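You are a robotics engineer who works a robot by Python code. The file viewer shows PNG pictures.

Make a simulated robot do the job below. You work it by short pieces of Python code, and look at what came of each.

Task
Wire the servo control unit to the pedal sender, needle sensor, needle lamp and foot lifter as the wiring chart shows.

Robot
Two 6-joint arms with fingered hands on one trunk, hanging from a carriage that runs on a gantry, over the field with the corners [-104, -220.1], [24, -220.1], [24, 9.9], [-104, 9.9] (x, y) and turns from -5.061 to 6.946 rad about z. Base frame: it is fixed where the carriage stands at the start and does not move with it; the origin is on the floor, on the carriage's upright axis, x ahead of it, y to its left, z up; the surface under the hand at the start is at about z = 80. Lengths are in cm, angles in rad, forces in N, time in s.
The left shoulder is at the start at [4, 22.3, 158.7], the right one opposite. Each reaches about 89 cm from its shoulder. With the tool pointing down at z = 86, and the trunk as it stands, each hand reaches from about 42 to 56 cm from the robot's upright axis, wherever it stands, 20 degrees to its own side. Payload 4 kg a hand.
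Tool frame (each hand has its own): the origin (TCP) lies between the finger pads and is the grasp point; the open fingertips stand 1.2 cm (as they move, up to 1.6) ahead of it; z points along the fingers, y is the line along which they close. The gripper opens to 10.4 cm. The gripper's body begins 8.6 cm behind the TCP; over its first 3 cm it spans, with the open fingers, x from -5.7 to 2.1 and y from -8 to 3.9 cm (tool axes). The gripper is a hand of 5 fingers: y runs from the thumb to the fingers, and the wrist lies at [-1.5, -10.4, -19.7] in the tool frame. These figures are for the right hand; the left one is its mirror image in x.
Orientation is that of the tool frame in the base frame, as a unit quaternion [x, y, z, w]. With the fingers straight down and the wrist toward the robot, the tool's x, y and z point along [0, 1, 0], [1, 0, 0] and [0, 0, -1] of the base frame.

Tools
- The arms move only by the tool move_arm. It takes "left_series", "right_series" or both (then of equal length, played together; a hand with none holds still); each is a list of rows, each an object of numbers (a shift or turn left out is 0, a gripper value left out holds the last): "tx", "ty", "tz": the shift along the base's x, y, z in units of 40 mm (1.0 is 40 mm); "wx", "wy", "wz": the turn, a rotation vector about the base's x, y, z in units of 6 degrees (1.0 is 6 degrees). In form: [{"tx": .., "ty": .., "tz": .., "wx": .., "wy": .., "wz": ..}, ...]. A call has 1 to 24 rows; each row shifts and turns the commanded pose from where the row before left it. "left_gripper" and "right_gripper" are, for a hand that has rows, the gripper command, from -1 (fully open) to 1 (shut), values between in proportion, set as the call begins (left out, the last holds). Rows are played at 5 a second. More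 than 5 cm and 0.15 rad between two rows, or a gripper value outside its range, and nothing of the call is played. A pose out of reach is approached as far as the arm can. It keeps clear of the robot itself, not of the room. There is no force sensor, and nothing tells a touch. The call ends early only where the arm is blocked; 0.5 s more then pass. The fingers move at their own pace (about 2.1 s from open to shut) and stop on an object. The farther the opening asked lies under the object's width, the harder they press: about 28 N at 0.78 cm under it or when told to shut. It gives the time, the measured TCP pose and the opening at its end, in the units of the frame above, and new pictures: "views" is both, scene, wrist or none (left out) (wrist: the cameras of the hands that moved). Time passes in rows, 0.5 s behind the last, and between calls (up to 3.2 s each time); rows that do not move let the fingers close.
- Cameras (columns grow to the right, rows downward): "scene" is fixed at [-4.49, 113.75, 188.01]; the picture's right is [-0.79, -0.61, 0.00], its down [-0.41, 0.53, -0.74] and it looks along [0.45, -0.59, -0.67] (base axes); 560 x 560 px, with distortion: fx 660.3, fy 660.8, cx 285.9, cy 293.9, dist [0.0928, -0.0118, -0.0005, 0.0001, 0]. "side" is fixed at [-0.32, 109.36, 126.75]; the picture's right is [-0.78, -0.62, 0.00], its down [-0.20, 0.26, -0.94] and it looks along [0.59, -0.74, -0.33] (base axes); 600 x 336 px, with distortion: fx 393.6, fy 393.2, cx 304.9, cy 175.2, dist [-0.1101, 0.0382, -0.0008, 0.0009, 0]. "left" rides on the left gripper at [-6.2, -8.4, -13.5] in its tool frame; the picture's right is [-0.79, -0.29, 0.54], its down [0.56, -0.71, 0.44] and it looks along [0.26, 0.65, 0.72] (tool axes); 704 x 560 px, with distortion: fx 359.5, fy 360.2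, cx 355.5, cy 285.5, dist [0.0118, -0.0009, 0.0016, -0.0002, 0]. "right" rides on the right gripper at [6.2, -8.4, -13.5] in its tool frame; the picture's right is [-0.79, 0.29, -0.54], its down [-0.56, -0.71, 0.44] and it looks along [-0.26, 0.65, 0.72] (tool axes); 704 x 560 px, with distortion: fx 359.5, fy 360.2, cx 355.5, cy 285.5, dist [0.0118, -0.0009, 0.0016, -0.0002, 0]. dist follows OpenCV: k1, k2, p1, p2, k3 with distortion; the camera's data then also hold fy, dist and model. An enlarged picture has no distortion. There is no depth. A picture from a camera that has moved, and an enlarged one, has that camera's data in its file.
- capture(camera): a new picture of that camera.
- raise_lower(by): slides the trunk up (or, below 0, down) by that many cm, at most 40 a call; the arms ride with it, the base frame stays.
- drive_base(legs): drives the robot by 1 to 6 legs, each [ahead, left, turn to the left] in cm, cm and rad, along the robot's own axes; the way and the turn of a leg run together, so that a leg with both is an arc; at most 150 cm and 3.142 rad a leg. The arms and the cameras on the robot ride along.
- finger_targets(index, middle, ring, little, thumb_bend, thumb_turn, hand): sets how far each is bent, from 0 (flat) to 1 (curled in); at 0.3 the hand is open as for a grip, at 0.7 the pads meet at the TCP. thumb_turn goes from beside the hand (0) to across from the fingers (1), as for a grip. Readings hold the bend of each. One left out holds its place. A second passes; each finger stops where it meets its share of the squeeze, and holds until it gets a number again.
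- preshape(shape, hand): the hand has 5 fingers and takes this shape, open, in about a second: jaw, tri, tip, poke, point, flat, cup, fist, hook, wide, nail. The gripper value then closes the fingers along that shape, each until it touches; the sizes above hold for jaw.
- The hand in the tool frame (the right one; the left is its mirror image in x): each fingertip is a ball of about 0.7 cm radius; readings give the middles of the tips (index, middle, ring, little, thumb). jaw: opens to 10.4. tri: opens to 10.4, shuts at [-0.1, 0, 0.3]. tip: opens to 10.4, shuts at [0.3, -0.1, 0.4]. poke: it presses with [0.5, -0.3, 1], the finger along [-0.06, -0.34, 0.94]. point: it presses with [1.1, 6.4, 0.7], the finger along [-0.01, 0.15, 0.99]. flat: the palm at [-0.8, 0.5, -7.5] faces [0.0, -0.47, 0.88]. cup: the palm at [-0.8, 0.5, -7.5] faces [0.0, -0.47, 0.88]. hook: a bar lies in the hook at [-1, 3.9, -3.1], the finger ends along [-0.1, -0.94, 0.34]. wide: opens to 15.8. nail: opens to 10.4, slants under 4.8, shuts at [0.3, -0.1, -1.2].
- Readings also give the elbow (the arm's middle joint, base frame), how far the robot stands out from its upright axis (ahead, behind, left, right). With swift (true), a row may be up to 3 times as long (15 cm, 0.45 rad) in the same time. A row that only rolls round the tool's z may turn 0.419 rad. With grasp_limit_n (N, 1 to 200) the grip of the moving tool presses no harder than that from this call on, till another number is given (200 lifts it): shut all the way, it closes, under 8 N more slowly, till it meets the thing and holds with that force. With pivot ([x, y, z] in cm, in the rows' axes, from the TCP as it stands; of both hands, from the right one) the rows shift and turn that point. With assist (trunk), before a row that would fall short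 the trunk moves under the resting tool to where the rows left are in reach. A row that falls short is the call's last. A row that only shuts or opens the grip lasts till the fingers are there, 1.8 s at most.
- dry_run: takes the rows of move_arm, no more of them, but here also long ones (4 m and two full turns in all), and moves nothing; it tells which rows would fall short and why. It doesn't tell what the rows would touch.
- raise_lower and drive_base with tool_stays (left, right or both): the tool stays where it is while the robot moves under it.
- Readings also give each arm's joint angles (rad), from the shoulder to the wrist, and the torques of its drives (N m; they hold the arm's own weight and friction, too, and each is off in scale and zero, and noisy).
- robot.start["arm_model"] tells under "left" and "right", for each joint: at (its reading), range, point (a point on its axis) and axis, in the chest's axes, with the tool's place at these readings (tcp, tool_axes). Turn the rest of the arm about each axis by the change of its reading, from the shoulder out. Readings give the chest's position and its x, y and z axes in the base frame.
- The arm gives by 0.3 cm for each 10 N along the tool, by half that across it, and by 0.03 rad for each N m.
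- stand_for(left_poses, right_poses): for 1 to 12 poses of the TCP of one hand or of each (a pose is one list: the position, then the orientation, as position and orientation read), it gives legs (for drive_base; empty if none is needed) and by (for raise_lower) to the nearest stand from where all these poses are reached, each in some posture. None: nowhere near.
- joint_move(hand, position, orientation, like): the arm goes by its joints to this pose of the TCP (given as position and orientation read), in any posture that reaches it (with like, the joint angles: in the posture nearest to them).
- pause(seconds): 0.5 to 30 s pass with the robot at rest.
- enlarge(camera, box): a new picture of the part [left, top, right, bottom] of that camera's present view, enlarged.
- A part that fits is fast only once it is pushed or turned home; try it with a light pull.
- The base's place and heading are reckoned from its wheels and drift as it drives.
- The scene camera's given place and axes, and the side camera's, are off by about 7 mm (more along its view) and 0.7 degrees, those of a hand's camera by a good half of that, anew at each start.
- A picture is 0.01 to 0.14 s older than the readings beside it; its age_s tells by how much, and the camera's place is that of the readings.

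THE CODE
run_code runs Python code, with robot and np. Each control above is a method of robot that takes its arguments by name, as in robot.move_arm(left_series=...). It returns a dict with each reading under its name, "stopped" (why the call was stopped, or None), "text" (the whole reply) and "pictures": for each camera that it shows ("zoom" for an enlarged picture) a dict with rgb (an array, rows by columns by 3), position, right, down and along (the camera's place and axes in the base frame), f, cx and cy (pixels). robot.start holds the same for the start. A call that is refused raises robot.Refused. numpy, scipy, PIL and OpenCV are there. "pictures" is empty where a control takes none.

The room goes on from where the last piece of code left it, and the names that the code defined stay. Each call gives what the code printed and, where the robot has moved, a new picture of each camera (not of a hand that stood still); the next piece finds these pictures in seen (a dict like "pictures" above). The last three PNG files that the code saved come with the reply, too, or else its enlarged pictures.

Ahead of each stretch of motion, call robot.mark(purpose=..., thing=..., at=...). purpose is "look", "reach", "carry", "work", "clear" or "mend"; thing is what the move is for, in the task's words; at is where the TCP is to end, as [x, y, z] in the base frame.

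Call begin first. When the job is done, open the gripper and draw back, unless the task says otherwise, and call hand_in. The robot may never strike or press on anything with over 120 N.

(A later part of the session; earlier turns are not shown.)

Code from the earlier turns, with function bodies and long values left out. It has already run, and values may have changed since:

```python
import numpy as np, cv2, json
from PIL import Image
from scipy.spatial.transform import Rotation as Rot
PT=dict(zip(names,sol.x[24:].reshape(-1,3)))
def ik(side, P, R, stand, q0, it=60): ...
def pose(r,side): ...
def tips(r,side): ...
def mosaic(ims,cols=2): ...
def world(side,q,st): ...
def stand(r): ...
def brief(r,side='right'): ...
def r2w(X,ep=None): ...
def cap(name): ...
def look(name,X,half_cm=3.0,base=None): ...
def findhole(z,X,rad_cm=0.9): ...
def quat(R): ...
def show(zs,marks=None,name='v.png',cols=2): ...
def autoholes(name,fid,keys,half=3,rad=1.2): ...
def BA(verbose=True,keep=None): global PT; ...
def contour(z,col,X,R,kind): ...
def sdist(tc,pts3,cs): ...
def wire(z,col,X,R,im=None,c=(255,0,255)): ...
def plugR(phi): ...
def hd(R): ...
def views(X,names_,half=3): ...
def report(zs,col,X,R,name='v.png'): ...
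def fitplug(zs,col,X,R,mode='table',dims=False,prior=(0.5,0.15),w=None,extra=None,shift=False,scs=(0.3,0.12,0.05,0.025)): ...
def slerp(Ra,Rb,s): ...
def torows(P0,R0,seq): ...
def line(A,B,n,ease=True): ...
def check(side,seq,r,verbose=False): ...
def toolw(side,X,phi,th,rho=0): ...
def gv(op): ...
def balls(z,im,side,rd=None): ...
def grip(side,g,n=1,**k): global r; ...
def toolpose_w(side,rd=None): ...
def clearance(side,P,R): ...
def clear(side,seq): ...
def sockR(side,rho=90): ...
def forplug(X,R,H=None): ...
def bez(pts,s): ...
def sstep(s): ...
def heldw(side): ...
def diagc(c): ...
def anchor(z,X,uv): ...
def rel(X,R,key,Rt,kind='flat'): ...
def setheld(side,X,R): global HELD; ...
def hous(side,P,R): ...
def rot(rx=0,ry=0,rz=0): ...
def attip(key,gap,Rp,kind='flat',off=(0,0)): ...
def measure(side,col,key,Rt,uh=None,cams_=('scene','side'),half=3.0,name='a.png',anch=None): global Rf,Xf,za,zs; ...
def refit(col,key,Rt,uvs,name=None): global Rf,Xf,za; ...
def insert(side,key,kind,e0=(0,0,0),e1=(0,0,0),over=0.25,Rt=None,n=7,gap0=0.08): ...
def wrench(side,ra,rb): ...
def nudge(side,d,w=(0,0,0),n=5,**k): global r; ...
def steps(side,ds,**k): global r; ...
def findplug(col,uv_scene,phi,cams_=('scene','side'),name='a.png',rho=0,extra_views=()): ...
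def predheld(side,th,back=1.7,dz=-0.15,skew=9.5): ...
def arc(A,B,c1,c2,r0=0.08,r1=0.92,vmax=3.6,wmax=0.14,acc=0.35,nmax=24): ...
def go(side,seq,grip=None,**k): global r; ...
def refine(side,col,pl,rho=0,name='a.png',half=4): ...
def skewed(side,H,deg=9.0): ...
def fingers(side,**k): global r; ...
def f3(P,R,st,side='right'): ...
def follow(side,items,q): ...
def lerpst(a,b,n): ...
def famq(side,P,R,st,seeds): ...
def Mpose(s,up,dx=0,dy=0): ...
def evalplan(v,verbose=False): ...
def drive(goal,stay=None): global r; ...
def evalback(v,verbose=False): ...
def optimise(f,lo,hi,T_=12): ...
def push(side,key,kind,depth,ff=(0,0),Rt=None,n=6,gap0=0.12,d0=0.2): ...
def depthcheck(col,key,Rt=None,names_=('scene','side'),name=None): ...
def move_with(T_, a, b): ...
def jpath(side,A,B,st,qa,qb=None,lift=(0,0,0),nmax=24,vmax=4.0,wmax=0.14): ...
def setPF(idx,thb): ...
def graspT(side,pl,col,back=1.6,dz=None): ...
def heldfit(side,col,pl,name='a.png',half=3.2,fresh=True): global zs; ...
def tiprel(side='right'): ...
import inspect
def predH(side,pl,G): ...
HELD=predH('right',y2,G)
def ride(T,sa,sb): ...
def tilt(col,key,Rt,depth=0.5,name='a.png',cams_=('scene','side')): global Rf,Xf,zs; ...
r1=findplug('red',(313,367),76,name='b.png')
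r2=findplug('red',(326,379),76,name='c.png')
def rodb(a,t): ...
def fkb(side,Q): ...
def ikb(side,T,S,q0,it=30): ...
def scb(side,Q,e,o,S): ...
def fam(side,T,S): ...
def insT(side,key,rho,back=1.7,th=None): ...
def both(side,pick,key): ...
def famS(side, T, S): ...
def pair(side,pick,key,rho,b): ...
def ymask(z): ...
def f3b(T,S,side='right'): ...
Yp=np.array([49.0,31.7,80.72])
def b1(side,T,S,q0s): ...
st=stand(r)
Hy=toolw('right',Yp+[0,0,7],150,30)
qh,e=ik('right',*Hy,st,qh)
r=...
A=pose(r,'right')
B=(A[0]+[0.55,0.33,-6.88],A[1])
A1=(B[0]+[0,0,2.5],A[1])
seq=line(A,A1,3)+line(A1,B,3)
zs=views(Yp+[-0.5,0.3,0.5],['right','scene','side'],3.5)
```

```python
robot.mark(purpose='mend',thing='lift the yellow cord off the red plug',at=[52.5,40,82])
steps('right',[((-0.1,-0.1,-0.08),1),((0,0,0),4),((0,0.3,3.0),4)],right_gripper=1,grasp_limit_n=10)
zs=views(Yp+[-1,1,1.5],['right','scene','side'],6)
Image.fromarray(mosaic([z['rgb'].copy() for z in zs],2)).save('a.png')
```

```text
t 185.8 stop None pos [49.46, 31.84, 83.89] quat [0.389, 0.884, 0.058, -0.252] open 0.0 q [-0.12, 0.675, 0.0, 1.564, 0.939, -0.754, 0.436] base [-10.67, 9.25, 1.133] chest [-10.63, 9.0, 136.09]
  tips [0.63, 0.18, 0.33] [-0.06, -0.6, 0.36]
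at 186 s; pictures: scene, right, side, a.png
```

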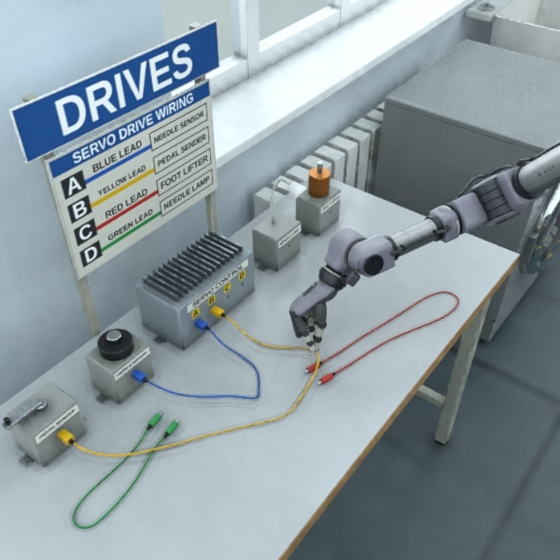

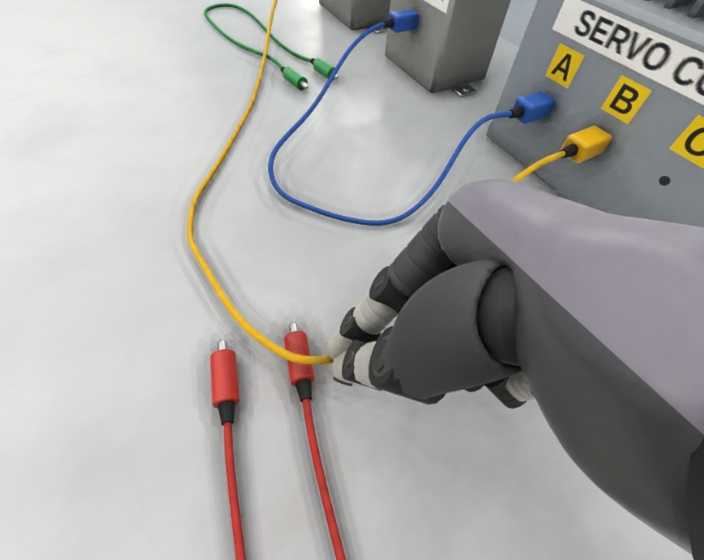

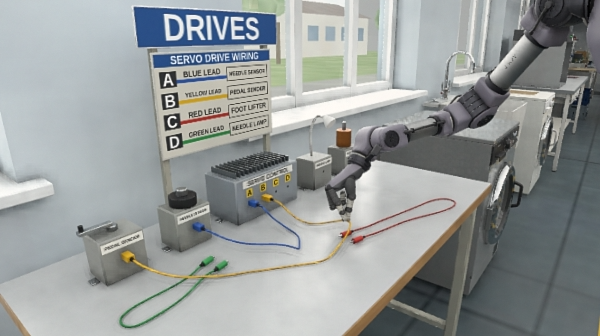

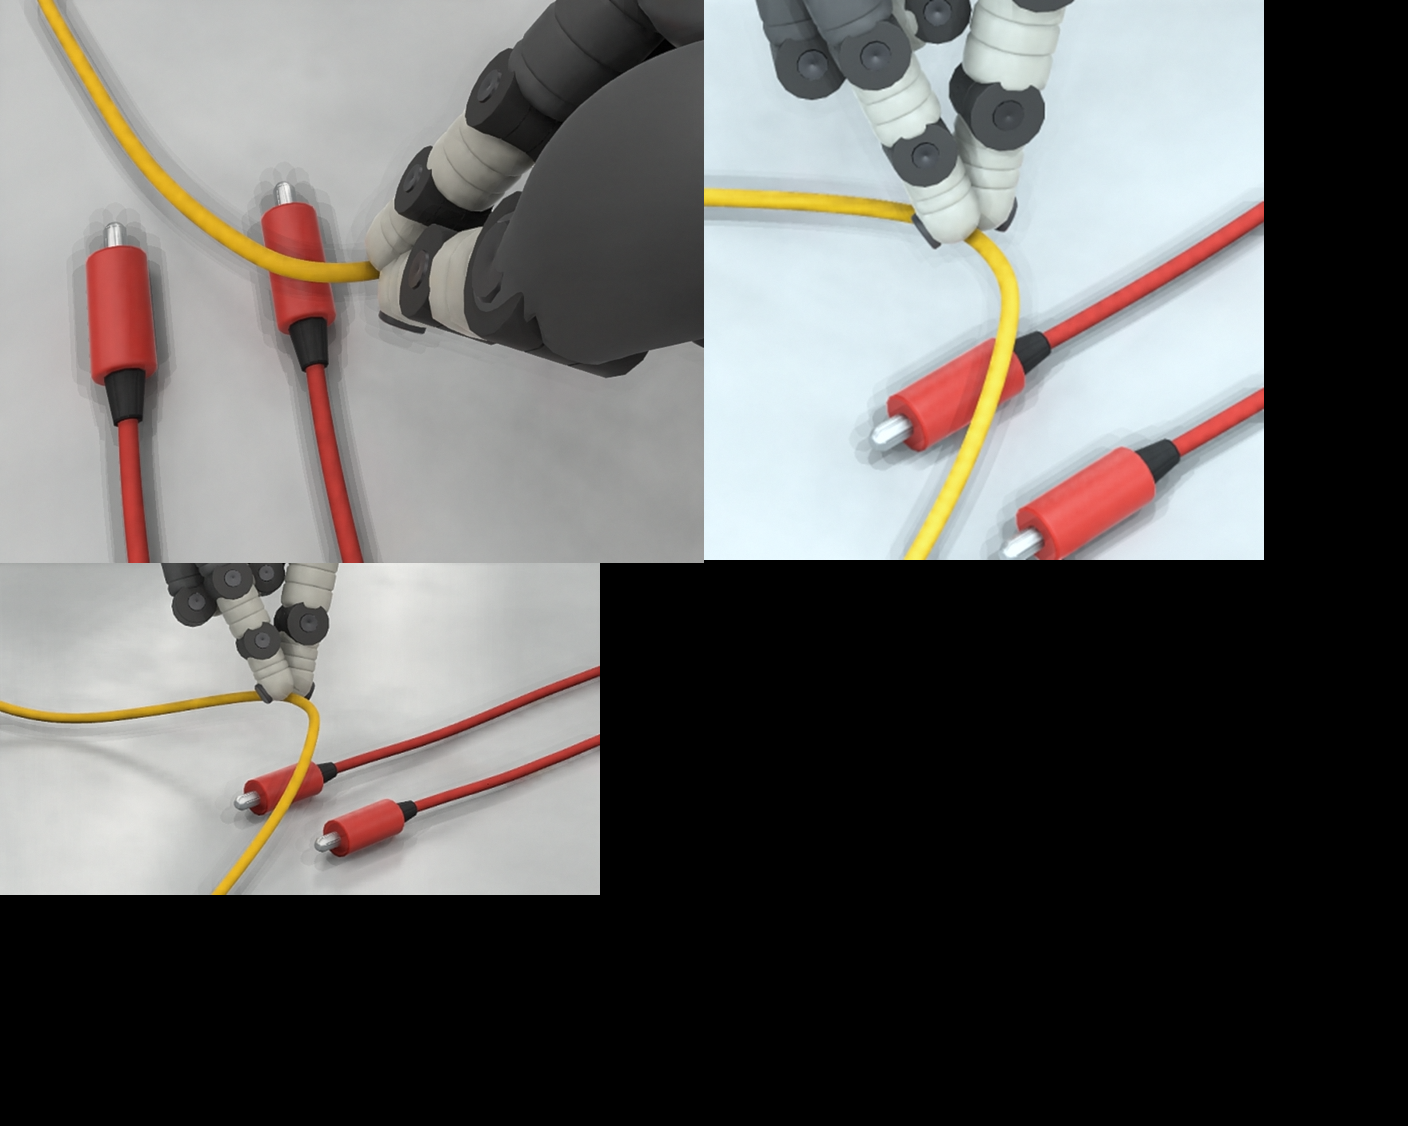

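```python
A=pose(r,'right'); B=(A[0]+[0.8,9.0,-2.5],A[1])
seq=arc(A,B,(0,3,1.0),(0,-1.0,2.5),vmax=2.5)
assert check('right',seq,r)>0.1; clear('right',seq)
go('right',seq)
setPF((0.72,1.45,0.4),(0.0,-0.95,0.27))
G=graspT('right',r1,'red',1.7,0.12); A=pose(r,'right'); Hv=(G[0]+[0,0,3.0],G[1]); A1=(A[0]+[0,0,2.2],A[1])
seq=[A,A]+line(A,A1,2,ease=False)+arc(A1,Hv,(0,-1,2),(0,1,2.5))
assert check('right',seq,r)>0.1; clear('right',seq); print(len(seq))
robot.mark(purpose='reach',thing='first red plug',at=[float(a) for a in G[0]])
go('right',seq,grip=gv(2.3))
r1=refine('right','red',r1); Xp,Rp=r1; tiprel()
```

```text
check: margin 0.85 max dq 0.07 lowest elbow/wrist 98.7 end q [ 0.21  0.45  0.    1.24  0.81 -0.83  0.26]
table 0.43 part 0 row 6 | boxes 14.3 part 15 row 0 | end [ 0.43  0.   14.37 10.  ]
t 187.8 stop None pos [50.19, 40.62, 81.36] quat [0.389, 0.884, 0.058, -0.253] open 0.0 q [0.206, 0.459, 0.0, 1.243, 0.817, -0.833, 0.267] base [-10.67, 9.25, 1.133] chest [-10.63, 9.0, 136.09]
  err [-0.07 -0.22 -0.03] [0.04 0.1  0.01] tips [0.63, 0.18, 0.33] [-0.06, -0.6, 0.36]
check: margin 0.52 max dq 0.22 lowest elbow/wrist 98.7 end q [-0.04  0.12  0.    1.56 -0.54 -1.19  2.03]
table 0.4 part 0 row 0 | boxes 14.43 part 10 row 0 | end [ 2.82  0.   22.71  7.  ]
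16
t 192.1 stop None pos [47.06, 33.77, 83.97] quat [0.848, 0.461, 0.199, -0.167] open 2.19 q [-0.031, 0.122, 0.0, 1.557, -0.539, -1.194, 2.025] base [-10.67, 9.25, 1.133] chest [-10.63, 9.01, 136.09]
  err [0.26 0.12 0.18] [-0.02 -0.04 -0.05] tips [0.68, 1.76, 0.35] [0.01, -1.95, 0.27]
red [47.86 35.68 80.53] 74.9 shift [0.15 0.12 0.01]
tips rel plug [[-1.82, -1.63, 3.29], [-1.37, 2.11, 3.4]]
at 192 s; pictures: scene, right, side, a.png
```

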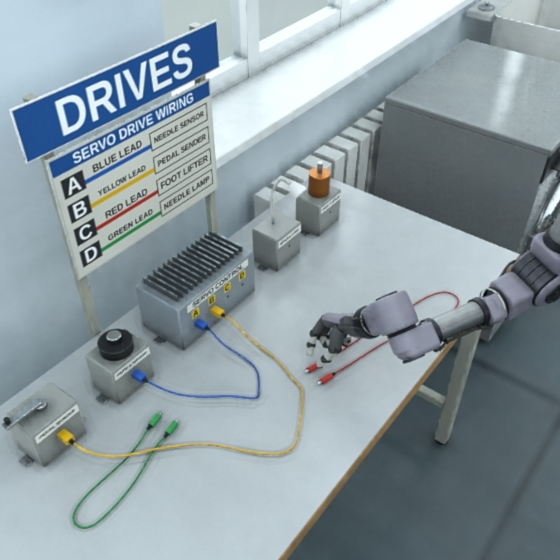

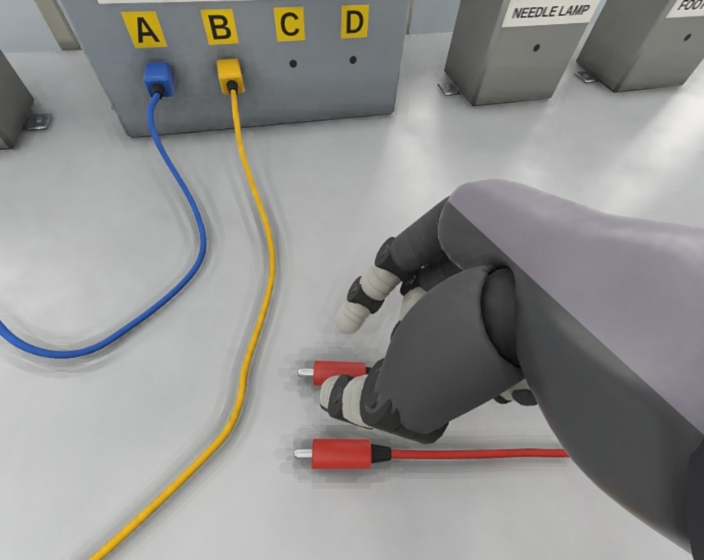

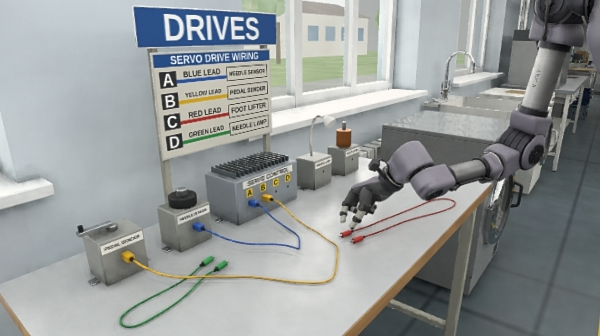

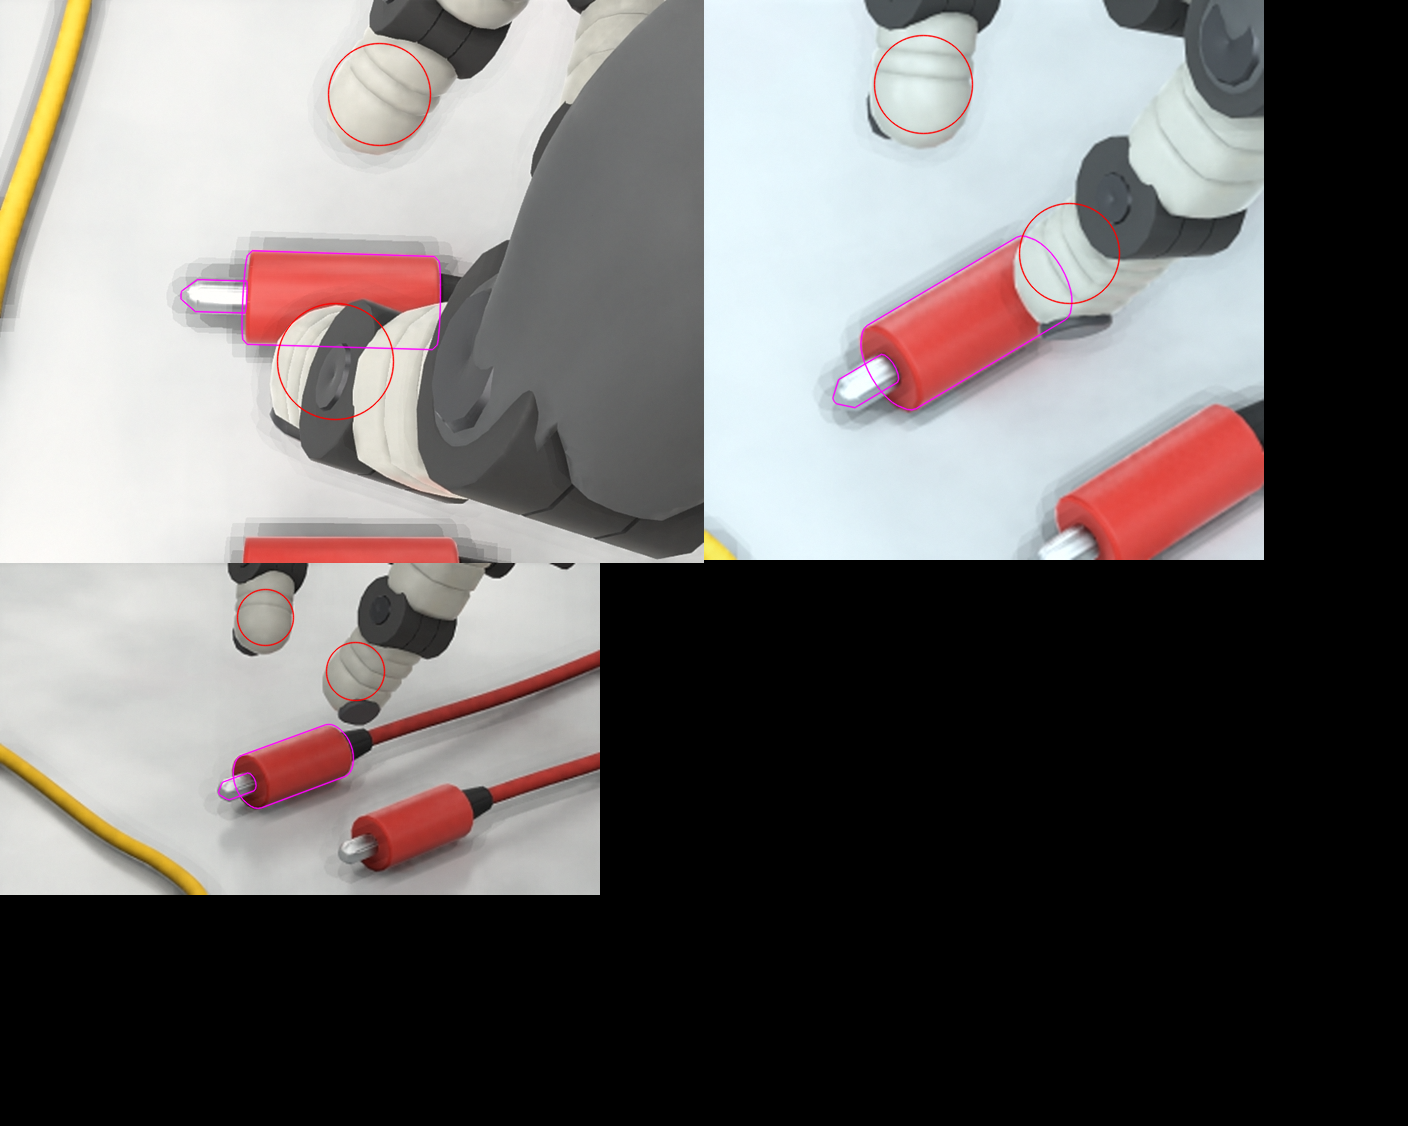

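```python
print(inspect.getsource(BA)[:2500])
zz=autoholes('right','r12',['C','D','lamp','lifter'],half=3,rad=1.0)
show(zz,marks=[PT[k] for k in ('C','D','lamp','lifter')],name='a.png')
```

```text
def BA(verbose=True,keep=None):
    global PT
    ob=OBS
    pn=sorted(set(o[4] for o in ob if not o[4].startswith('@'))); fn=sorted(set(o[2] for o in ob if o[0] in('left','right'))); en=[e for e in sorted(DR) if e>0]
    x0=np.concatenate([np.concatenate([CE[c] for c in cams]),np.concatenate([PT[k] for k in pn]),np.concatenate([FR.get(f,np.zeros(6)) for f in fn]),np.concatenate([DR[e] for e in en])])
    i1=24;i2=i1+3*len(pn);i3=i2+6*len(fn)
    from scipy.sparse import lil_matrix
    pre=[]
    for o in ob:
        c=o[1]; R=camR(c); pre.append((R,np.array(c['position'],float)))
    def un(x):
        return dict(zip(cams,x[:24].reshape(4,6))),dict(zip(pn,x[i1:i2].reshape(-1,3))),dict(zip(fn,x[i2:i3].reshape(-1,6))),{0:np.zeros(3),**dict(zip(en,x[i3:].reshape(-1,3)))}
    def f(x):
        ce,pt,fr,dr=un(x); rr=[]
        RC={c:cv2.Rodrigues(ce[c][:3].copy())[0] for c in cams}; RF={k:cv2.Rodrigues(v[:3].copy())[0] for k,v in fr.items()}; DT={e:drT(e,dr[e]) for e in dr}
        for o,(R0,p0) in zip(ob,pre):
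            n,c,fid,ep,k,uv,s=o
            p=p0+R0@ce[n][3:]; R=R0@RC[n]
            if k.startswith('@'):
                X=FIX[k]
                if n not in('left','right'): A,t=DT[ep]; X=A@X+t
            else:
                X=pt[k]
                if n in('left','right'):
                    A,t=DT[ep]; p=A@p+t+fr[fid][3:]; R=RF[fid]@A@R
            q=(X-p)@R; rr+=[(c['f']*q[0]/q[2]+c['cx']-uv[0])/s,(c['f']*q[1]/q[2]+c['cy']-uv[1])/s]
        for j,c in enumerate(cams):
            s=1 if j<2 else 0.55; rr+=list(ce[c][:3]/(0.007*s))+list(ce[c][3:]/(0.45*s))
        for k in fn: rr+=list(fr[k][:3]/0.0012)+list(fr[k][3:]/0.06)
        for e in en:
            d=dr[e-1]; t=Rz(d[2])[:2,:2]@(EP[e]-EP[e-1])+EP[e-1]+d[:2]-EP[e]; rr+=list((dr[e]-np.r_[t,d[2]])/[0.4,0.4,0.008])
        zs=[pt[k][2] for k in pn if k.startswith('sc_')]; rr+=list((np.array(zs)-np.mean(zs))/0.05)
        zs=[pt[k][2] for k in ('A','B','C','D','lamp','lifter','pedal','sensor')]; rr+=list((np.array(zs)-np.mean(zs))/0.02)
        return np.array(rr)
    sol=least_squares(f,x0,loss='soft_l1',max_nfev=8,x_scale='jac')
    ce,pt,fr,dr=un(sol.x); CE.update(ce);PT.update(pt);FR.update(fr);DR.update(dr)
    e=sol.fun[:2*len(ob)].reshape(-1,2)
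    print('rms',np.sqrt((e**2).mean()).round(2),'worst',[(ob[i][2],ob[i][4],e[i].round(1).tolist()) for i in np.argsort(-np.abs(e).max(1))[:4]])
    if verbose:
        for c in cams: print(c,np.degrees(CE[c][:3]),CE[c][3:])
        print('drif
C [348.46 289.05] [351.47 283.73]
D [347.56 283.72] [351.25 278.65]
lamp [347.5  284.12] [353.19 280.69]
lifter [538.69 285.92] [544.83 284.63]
at 192 s; pictures: a.png
```

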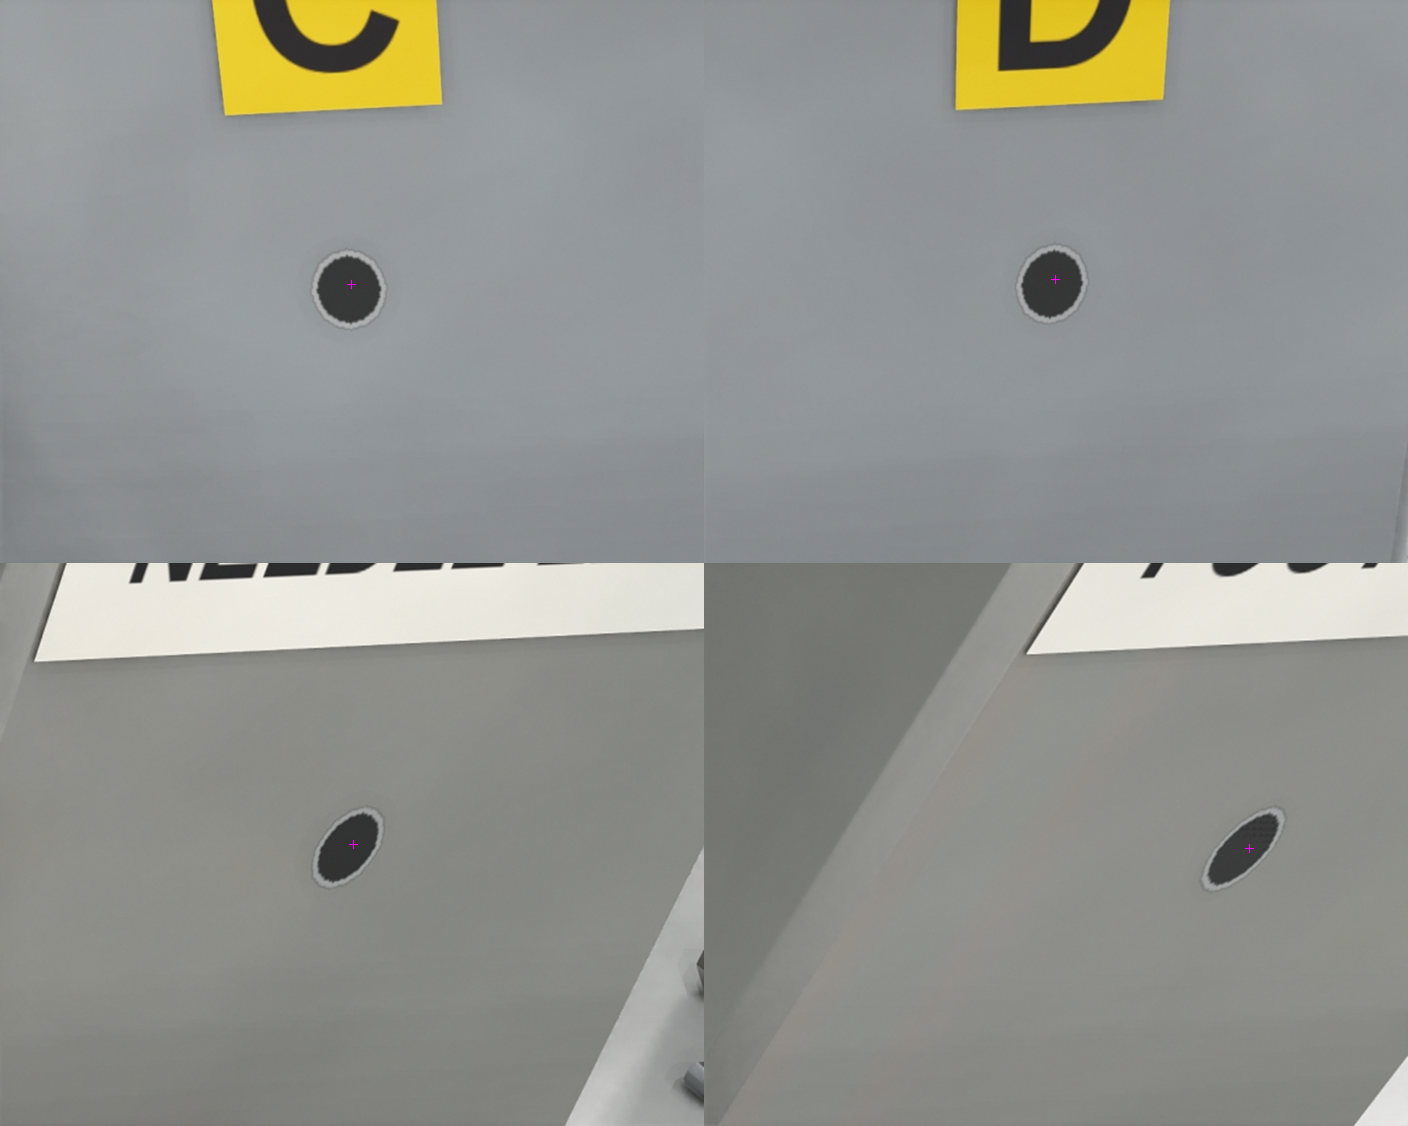

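```python
d=Rp@np.array([-0.08,0.0,-3.0])
steps('right',[(d*0.7,2),(d*0.3,2)])
tiprel()
grip('right',1,n=5,grasp_limit_n=18)
h=heldfit('right','red',r1)
```

```text
t 193.2 stop None pos [46.91, 33.76, 81.16] quat [0.848, 0.462, 0.2, -0.167] open 2.18 q [-0.026, 0.115, 0.0, 1.456, -0.569, -1.11, 2.079] base [-10.67, 9.25, 1.133] chest [-10.62, 8.99, 136.1]
  tips [0.68, 1.76, 0.35] [0.01, -1.95, 0.27]
tips rel plug [[-1.87, -1.49, 0.49], [-1.43, 2.25, 0.59]]
t 194.7 stop None pos [46.95, 33.79, 81.14] quat [0.847, 0.462, 0.201, -0.168] open 0.86 q [-0.028, 0.115, 0.0, 1.457, -0.567, -1.108, 2.08] base [-10.67, 9.25, 1.133] chest [-10.6, 9.05, 136.09]
  tips [0.59, 0.83, 0.37] [-0.05, -1.27, 0.29] [0.7, 0.96, 0.98, 0.99, 0.66, 1.0]
[47.51 35.75 80.47] 80.8 z row [0.03 0.07 1.  ]
tips in plug frame [[-1.68 -0.75  0.66]
 [-1.44  1.42  0.47]]
at 195 s; pictures: scene, right, side, a.png
```

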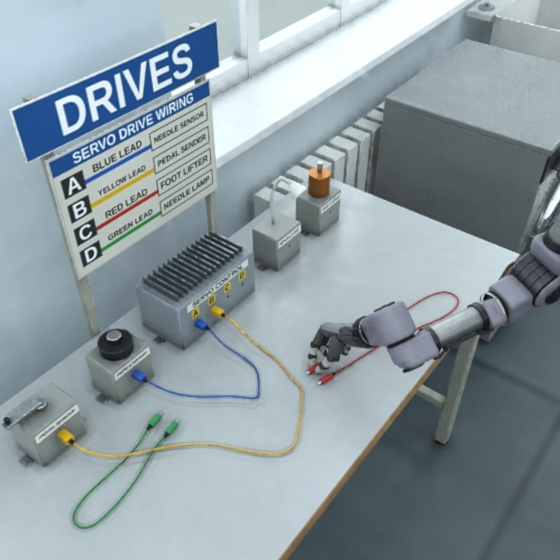

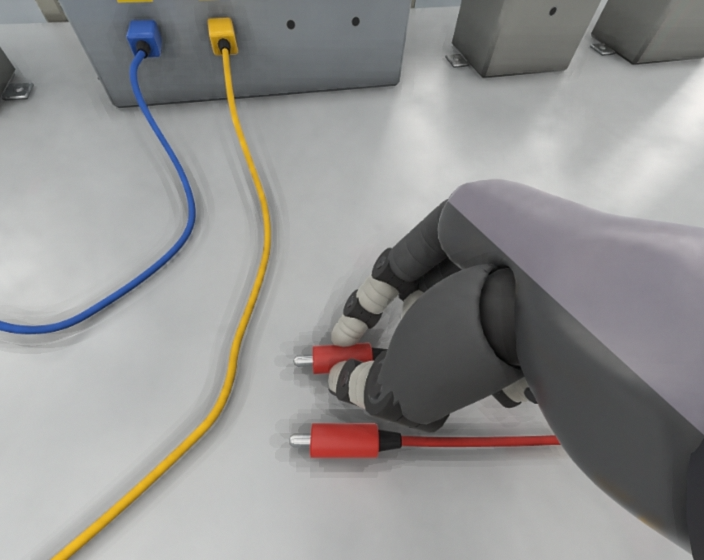

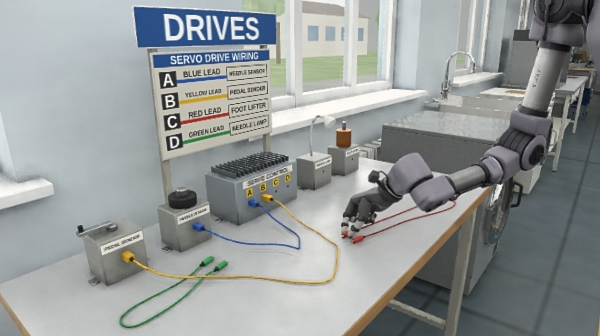

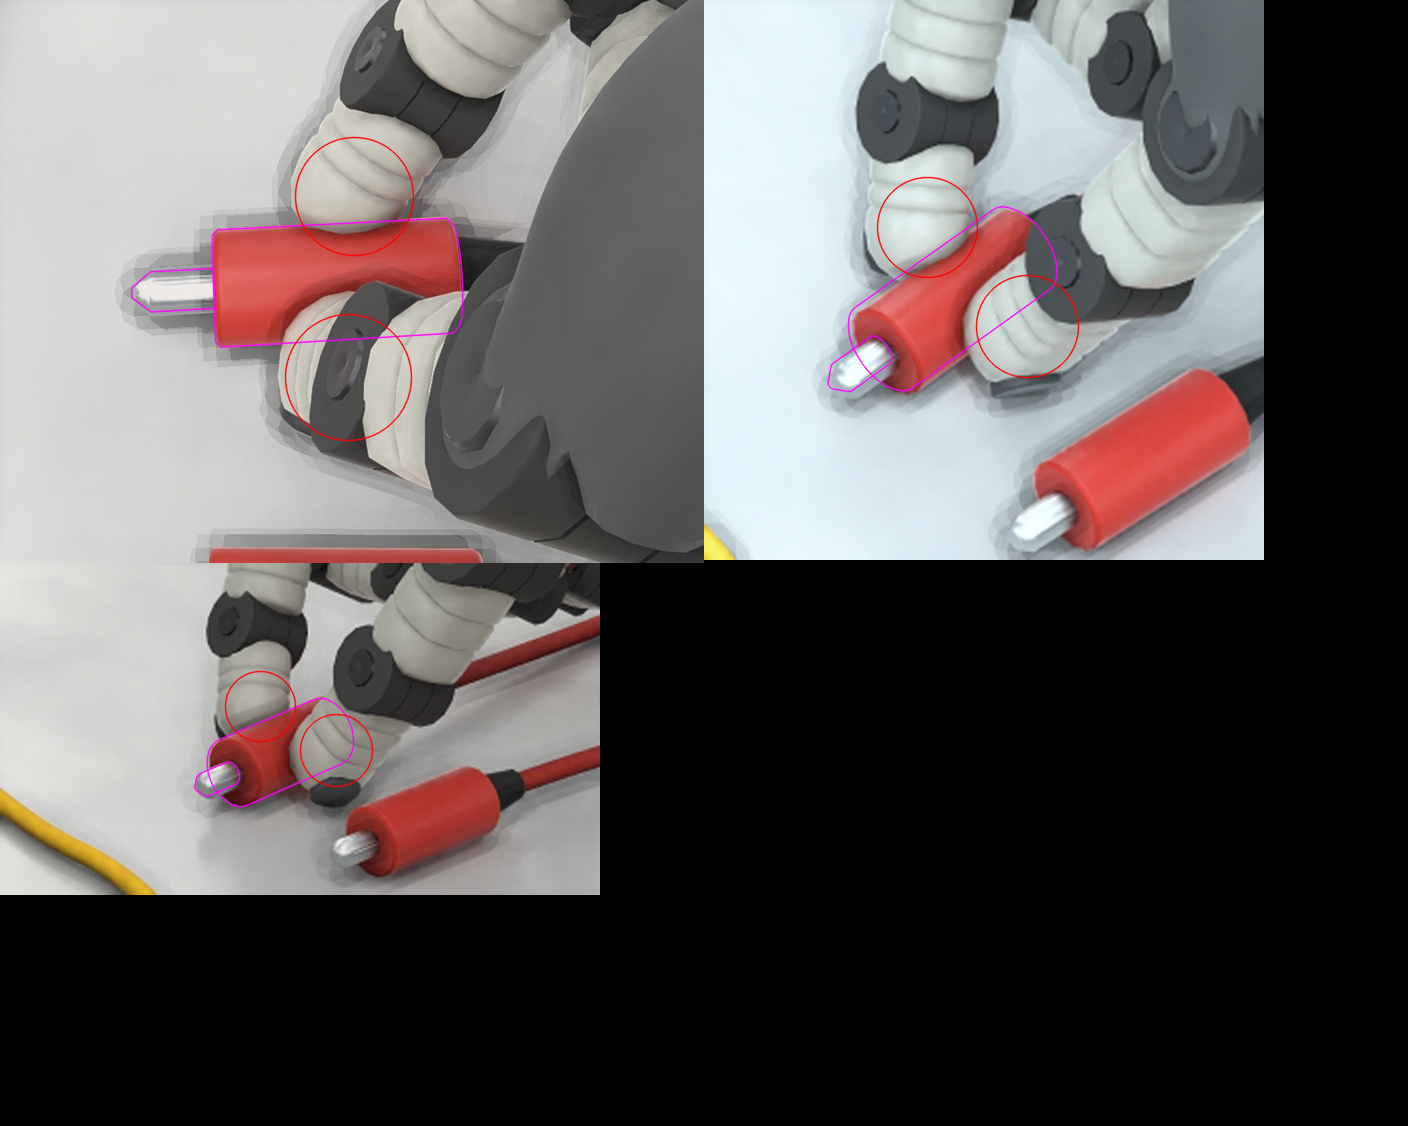

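```python
c=cap('right')
for k in ('C','D','lamp'):
    z=look('right',PT[k],3,c); uv,u=findhole(z,PT[k],1.0); print(k,uv,u,None if uv is None else (uv-u)/z['f']*np.linalg.norm(PT[k]-z['position']))
z=look('right',r2[0]-1.2*r2[1][:,0],2.5,c)
X,R=fitplug([z],'red',*r2,mode='free',w=[1],prior=(1,0.02),scs=(0.3,0.15,0.06,0.03)); print('r2 from hand camera alone',X-r2[0])
zs=views(r2w(tips(r,'right'))[[0,4]].mean(0)+[0,-2,0.5],['scene','side'],4.5)
Image.fromarray(mosaic([wire(z,'red',X,R)]+[z['rgb'] for z in zs],2)).save('a.png')
print(r['right_joint torques'],r['right_joint angles']); print(world('right',np.array(r['right_joint angles']),stand(r))[0],r['right_position'])
```

```text
C [350.35 179.05] [352.55 188.78] [-0.03 -0.13]
D [352.39 163.86] [353.15 174.53] [-0.01 -0.14]
lamp [358.05  95.23] [353.82 108.22] [ 0.06 -0.19]
r2 from hand camera alone [ 0.09 -0.1  -0.15]
[5.66, 6.66, -1.31, 5.28, -0.69, -0.44, -0.27] [-0.028, 0.115, 0.0, 1.457, -0.567, -1.108, 2.08]
[47.05 33.72 81.09] [46.95, 33.79, 81.14]
at 195 s; pictures: a.png
```

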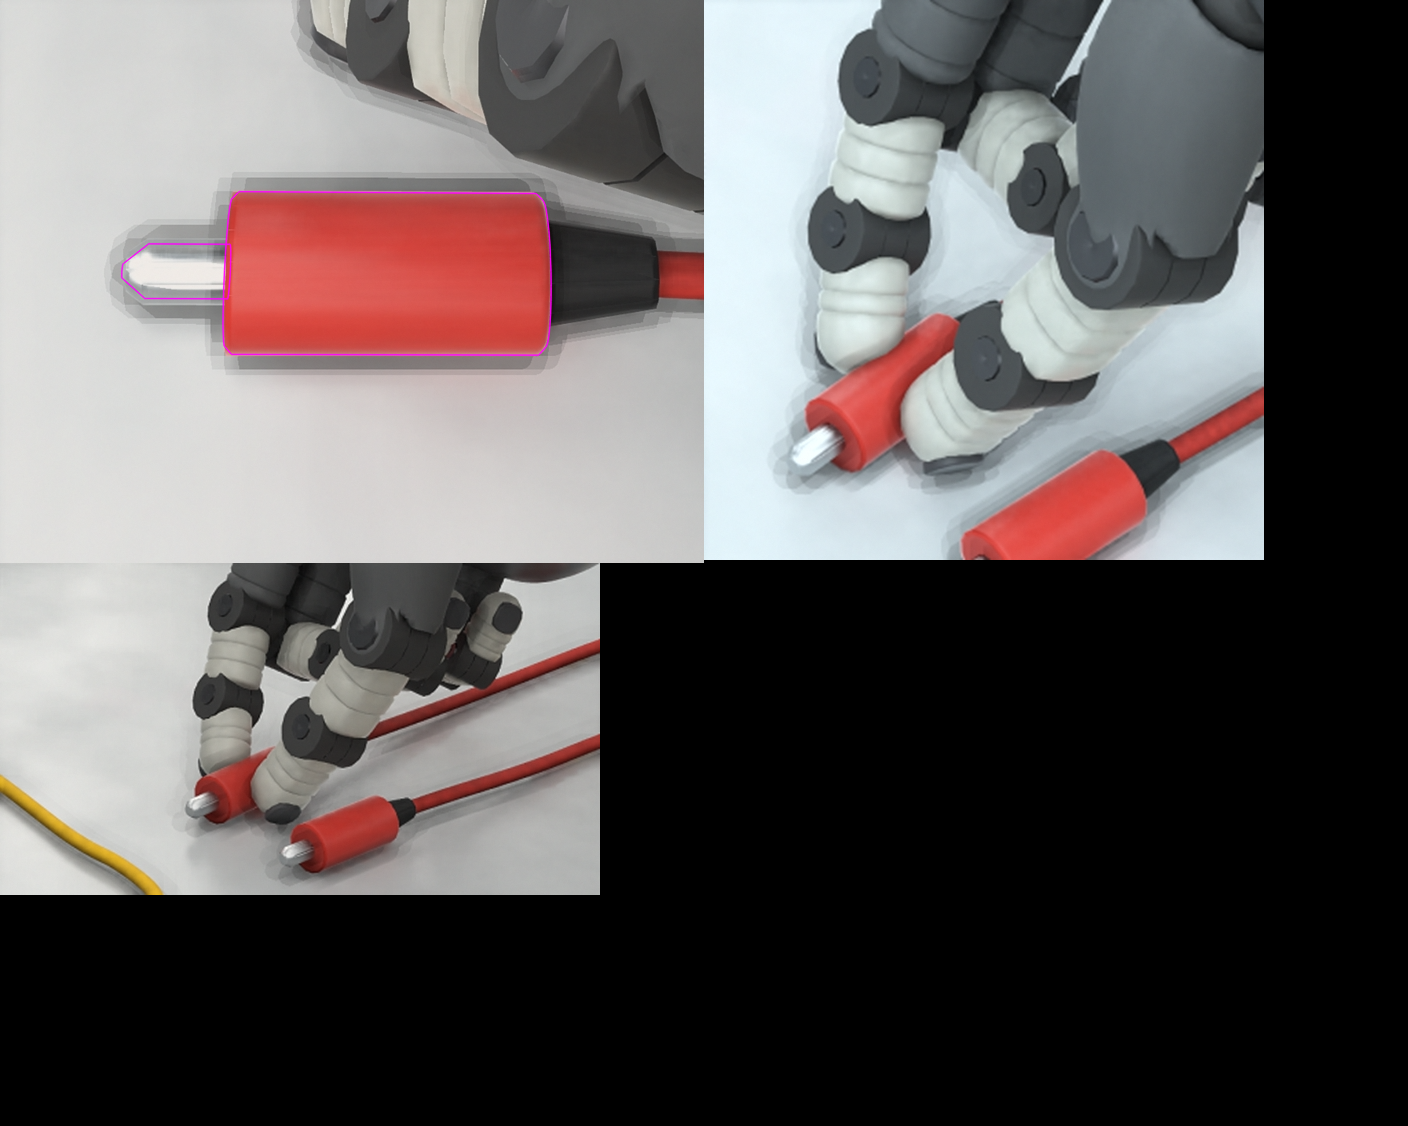

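```python
r0=r
robot.mark(purpose='mend',thing='regrip first red plug lower',at=[46.9,33.8,80.7])
steps('right',[((0,0,0),2),((-0.03,0,-0.36),1)],right_gripper=gv(1.9))
wrench('right',r,r0)
grip('right',1,n=5)
h=heldfit('right','red',h)
```

```text
t 196.3 stop None pos [47.16, 33.6, 81.12] quat [0.848, 0.462, 0.201, -0.167] open 1.99 q [-0.03, 0.117, 0.0, 1.454, -0.569, -1.105, 2.082] base [-10.67, 9.25, 1.133] chest [-10.58, 8.98, 136.11]
  tips [0.69, 1.33, 0.25] [-0.03, -1.69, 0.16]
dtau [-1.22 -0.92 -1.28  0.79  0.44  0.05] force by hand [ 0.43  1.59 -4.46] resid [-0.21  0.1   0.14  0.14  0.41  0.12]
t 198.0 stop None pos [46.94, 33.77, 81.1] quat [0.848, 0.458, 0.203, -0.173] open 0.67 q [-0.03, 0.115, 0.0, 1.459, -0.567, -1.105, 2.091] base [-10.67, 9.25, 1.133] chest [-10.6, 9.04, 136.09]
  tips [0.67, 0.77, 0.47] [-0.1, -1.32, 0.3] [0.7, 0.99, 1.0, 1.0, 0.65, 1.0]
[47.33 35.76 80.48] 80.9 z row [ 0.05 -0.06  1.  ]
tips in plug frame [[-1.55 -0.98  0.49]
 [-1.44  1.25  0.6 ]]
at 198 s; pictures: scene, side, a.png
```

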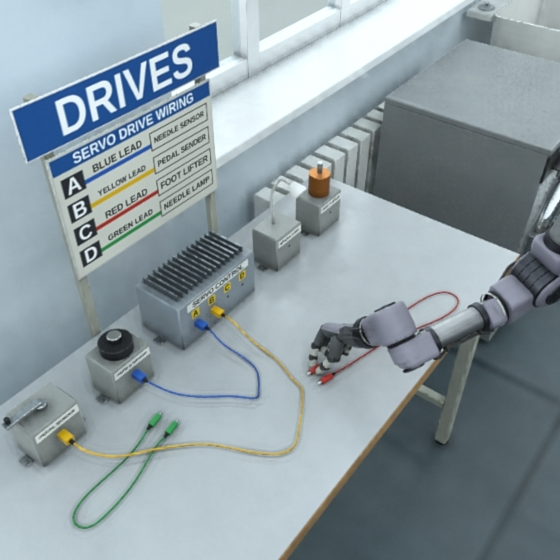

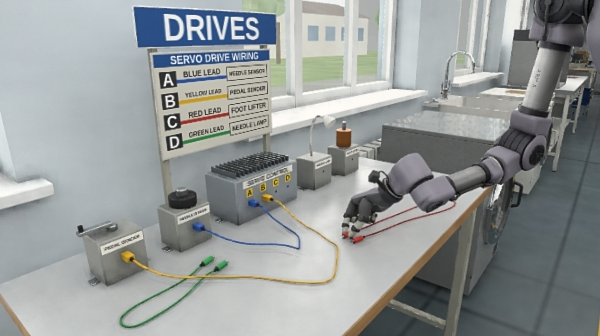

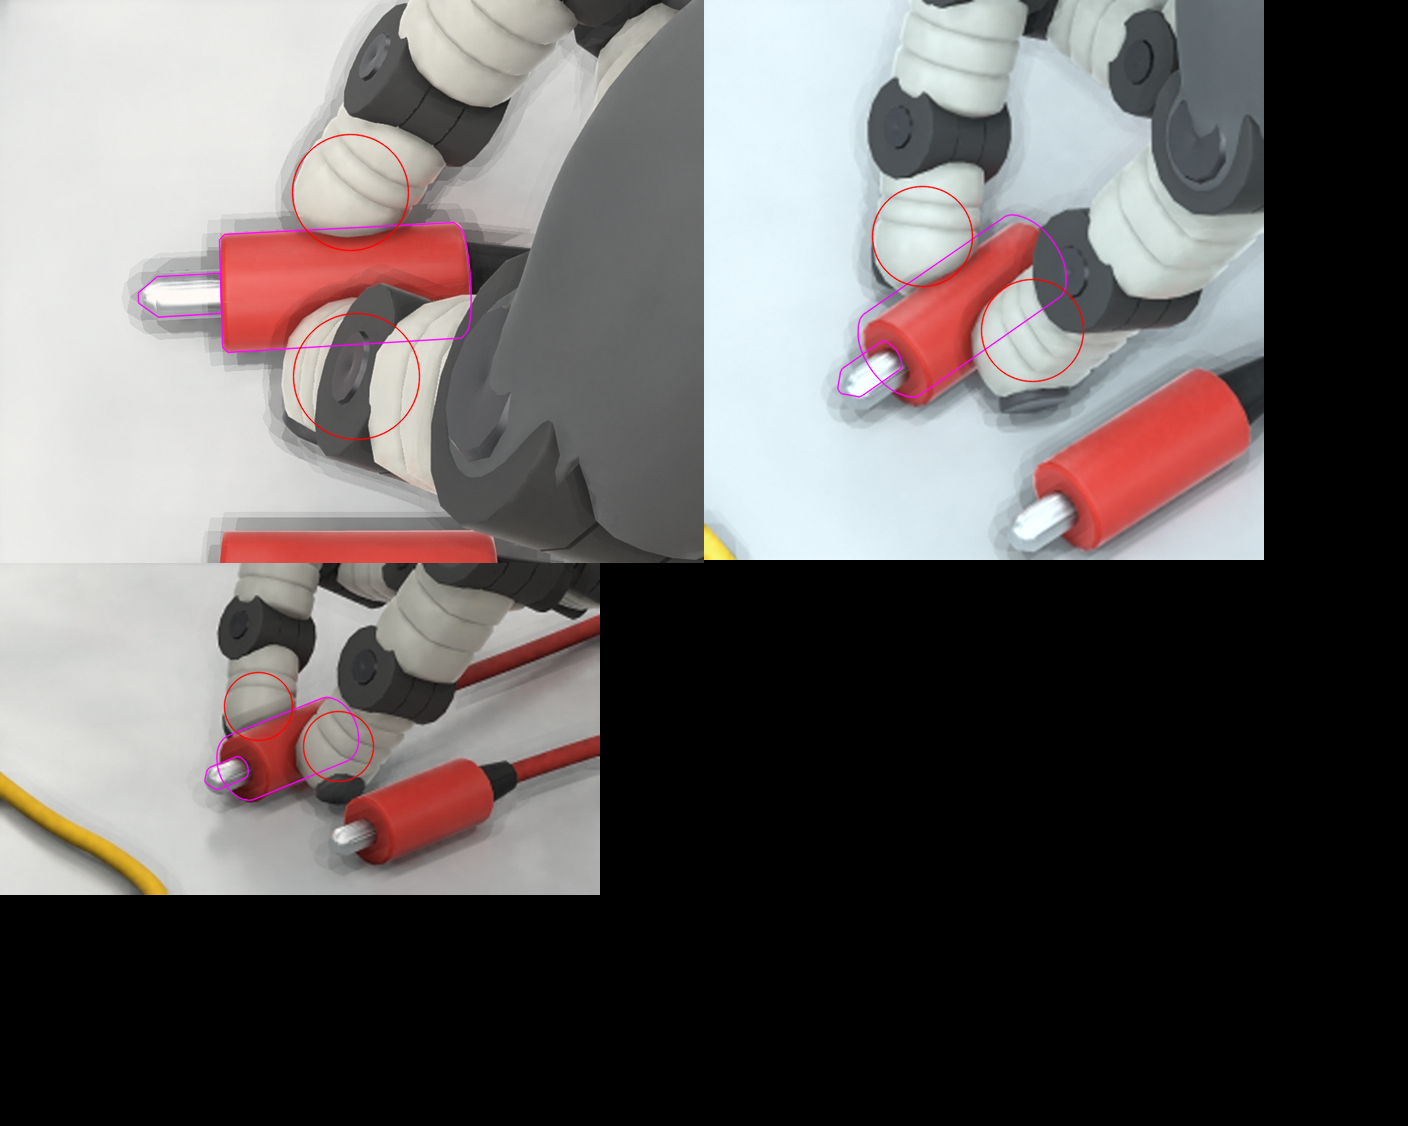

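```python
robot.mark(purpose='carry',thing='first red plug to socket C',at=[69.5,32.2,86])
steps('right',[((0,0,1.0),2),((0.2,0,2.7),3)])
h=heldfit('right','red',h); print(HELD)
```

```text
t 199.5 stop None pos [46.88, 33.58, 84.2] quat [0.849, 0.459, 0.201, -0.167] open 0.67 q [-0.038, 0.124, 0.0, 1.574, -0.536, -1.204, 2.026] base [-10.67, 9.25, 1.133] chest [-10.63, 9.0, 136.09]
  tips [0.57, 0.81, 0.43] [0.06, -1.45, 0.32]
[47.48 35.48 83.5 ] 76.6 z row [0.03 0.11 0.99]
tips in plug frame [[-1.57 -0.78  0.66]
 [-1.33  1.52  0.47]]
(array([ 1.32, -0.42,  1.62]), array([[ 0.82, -0.27,  0.51],
       [-0.31, -0.95,  0.01],
       [ 0.48, -0.17, -0.86]]))
at 200 s; pictures: scene, right, side, a.png
```

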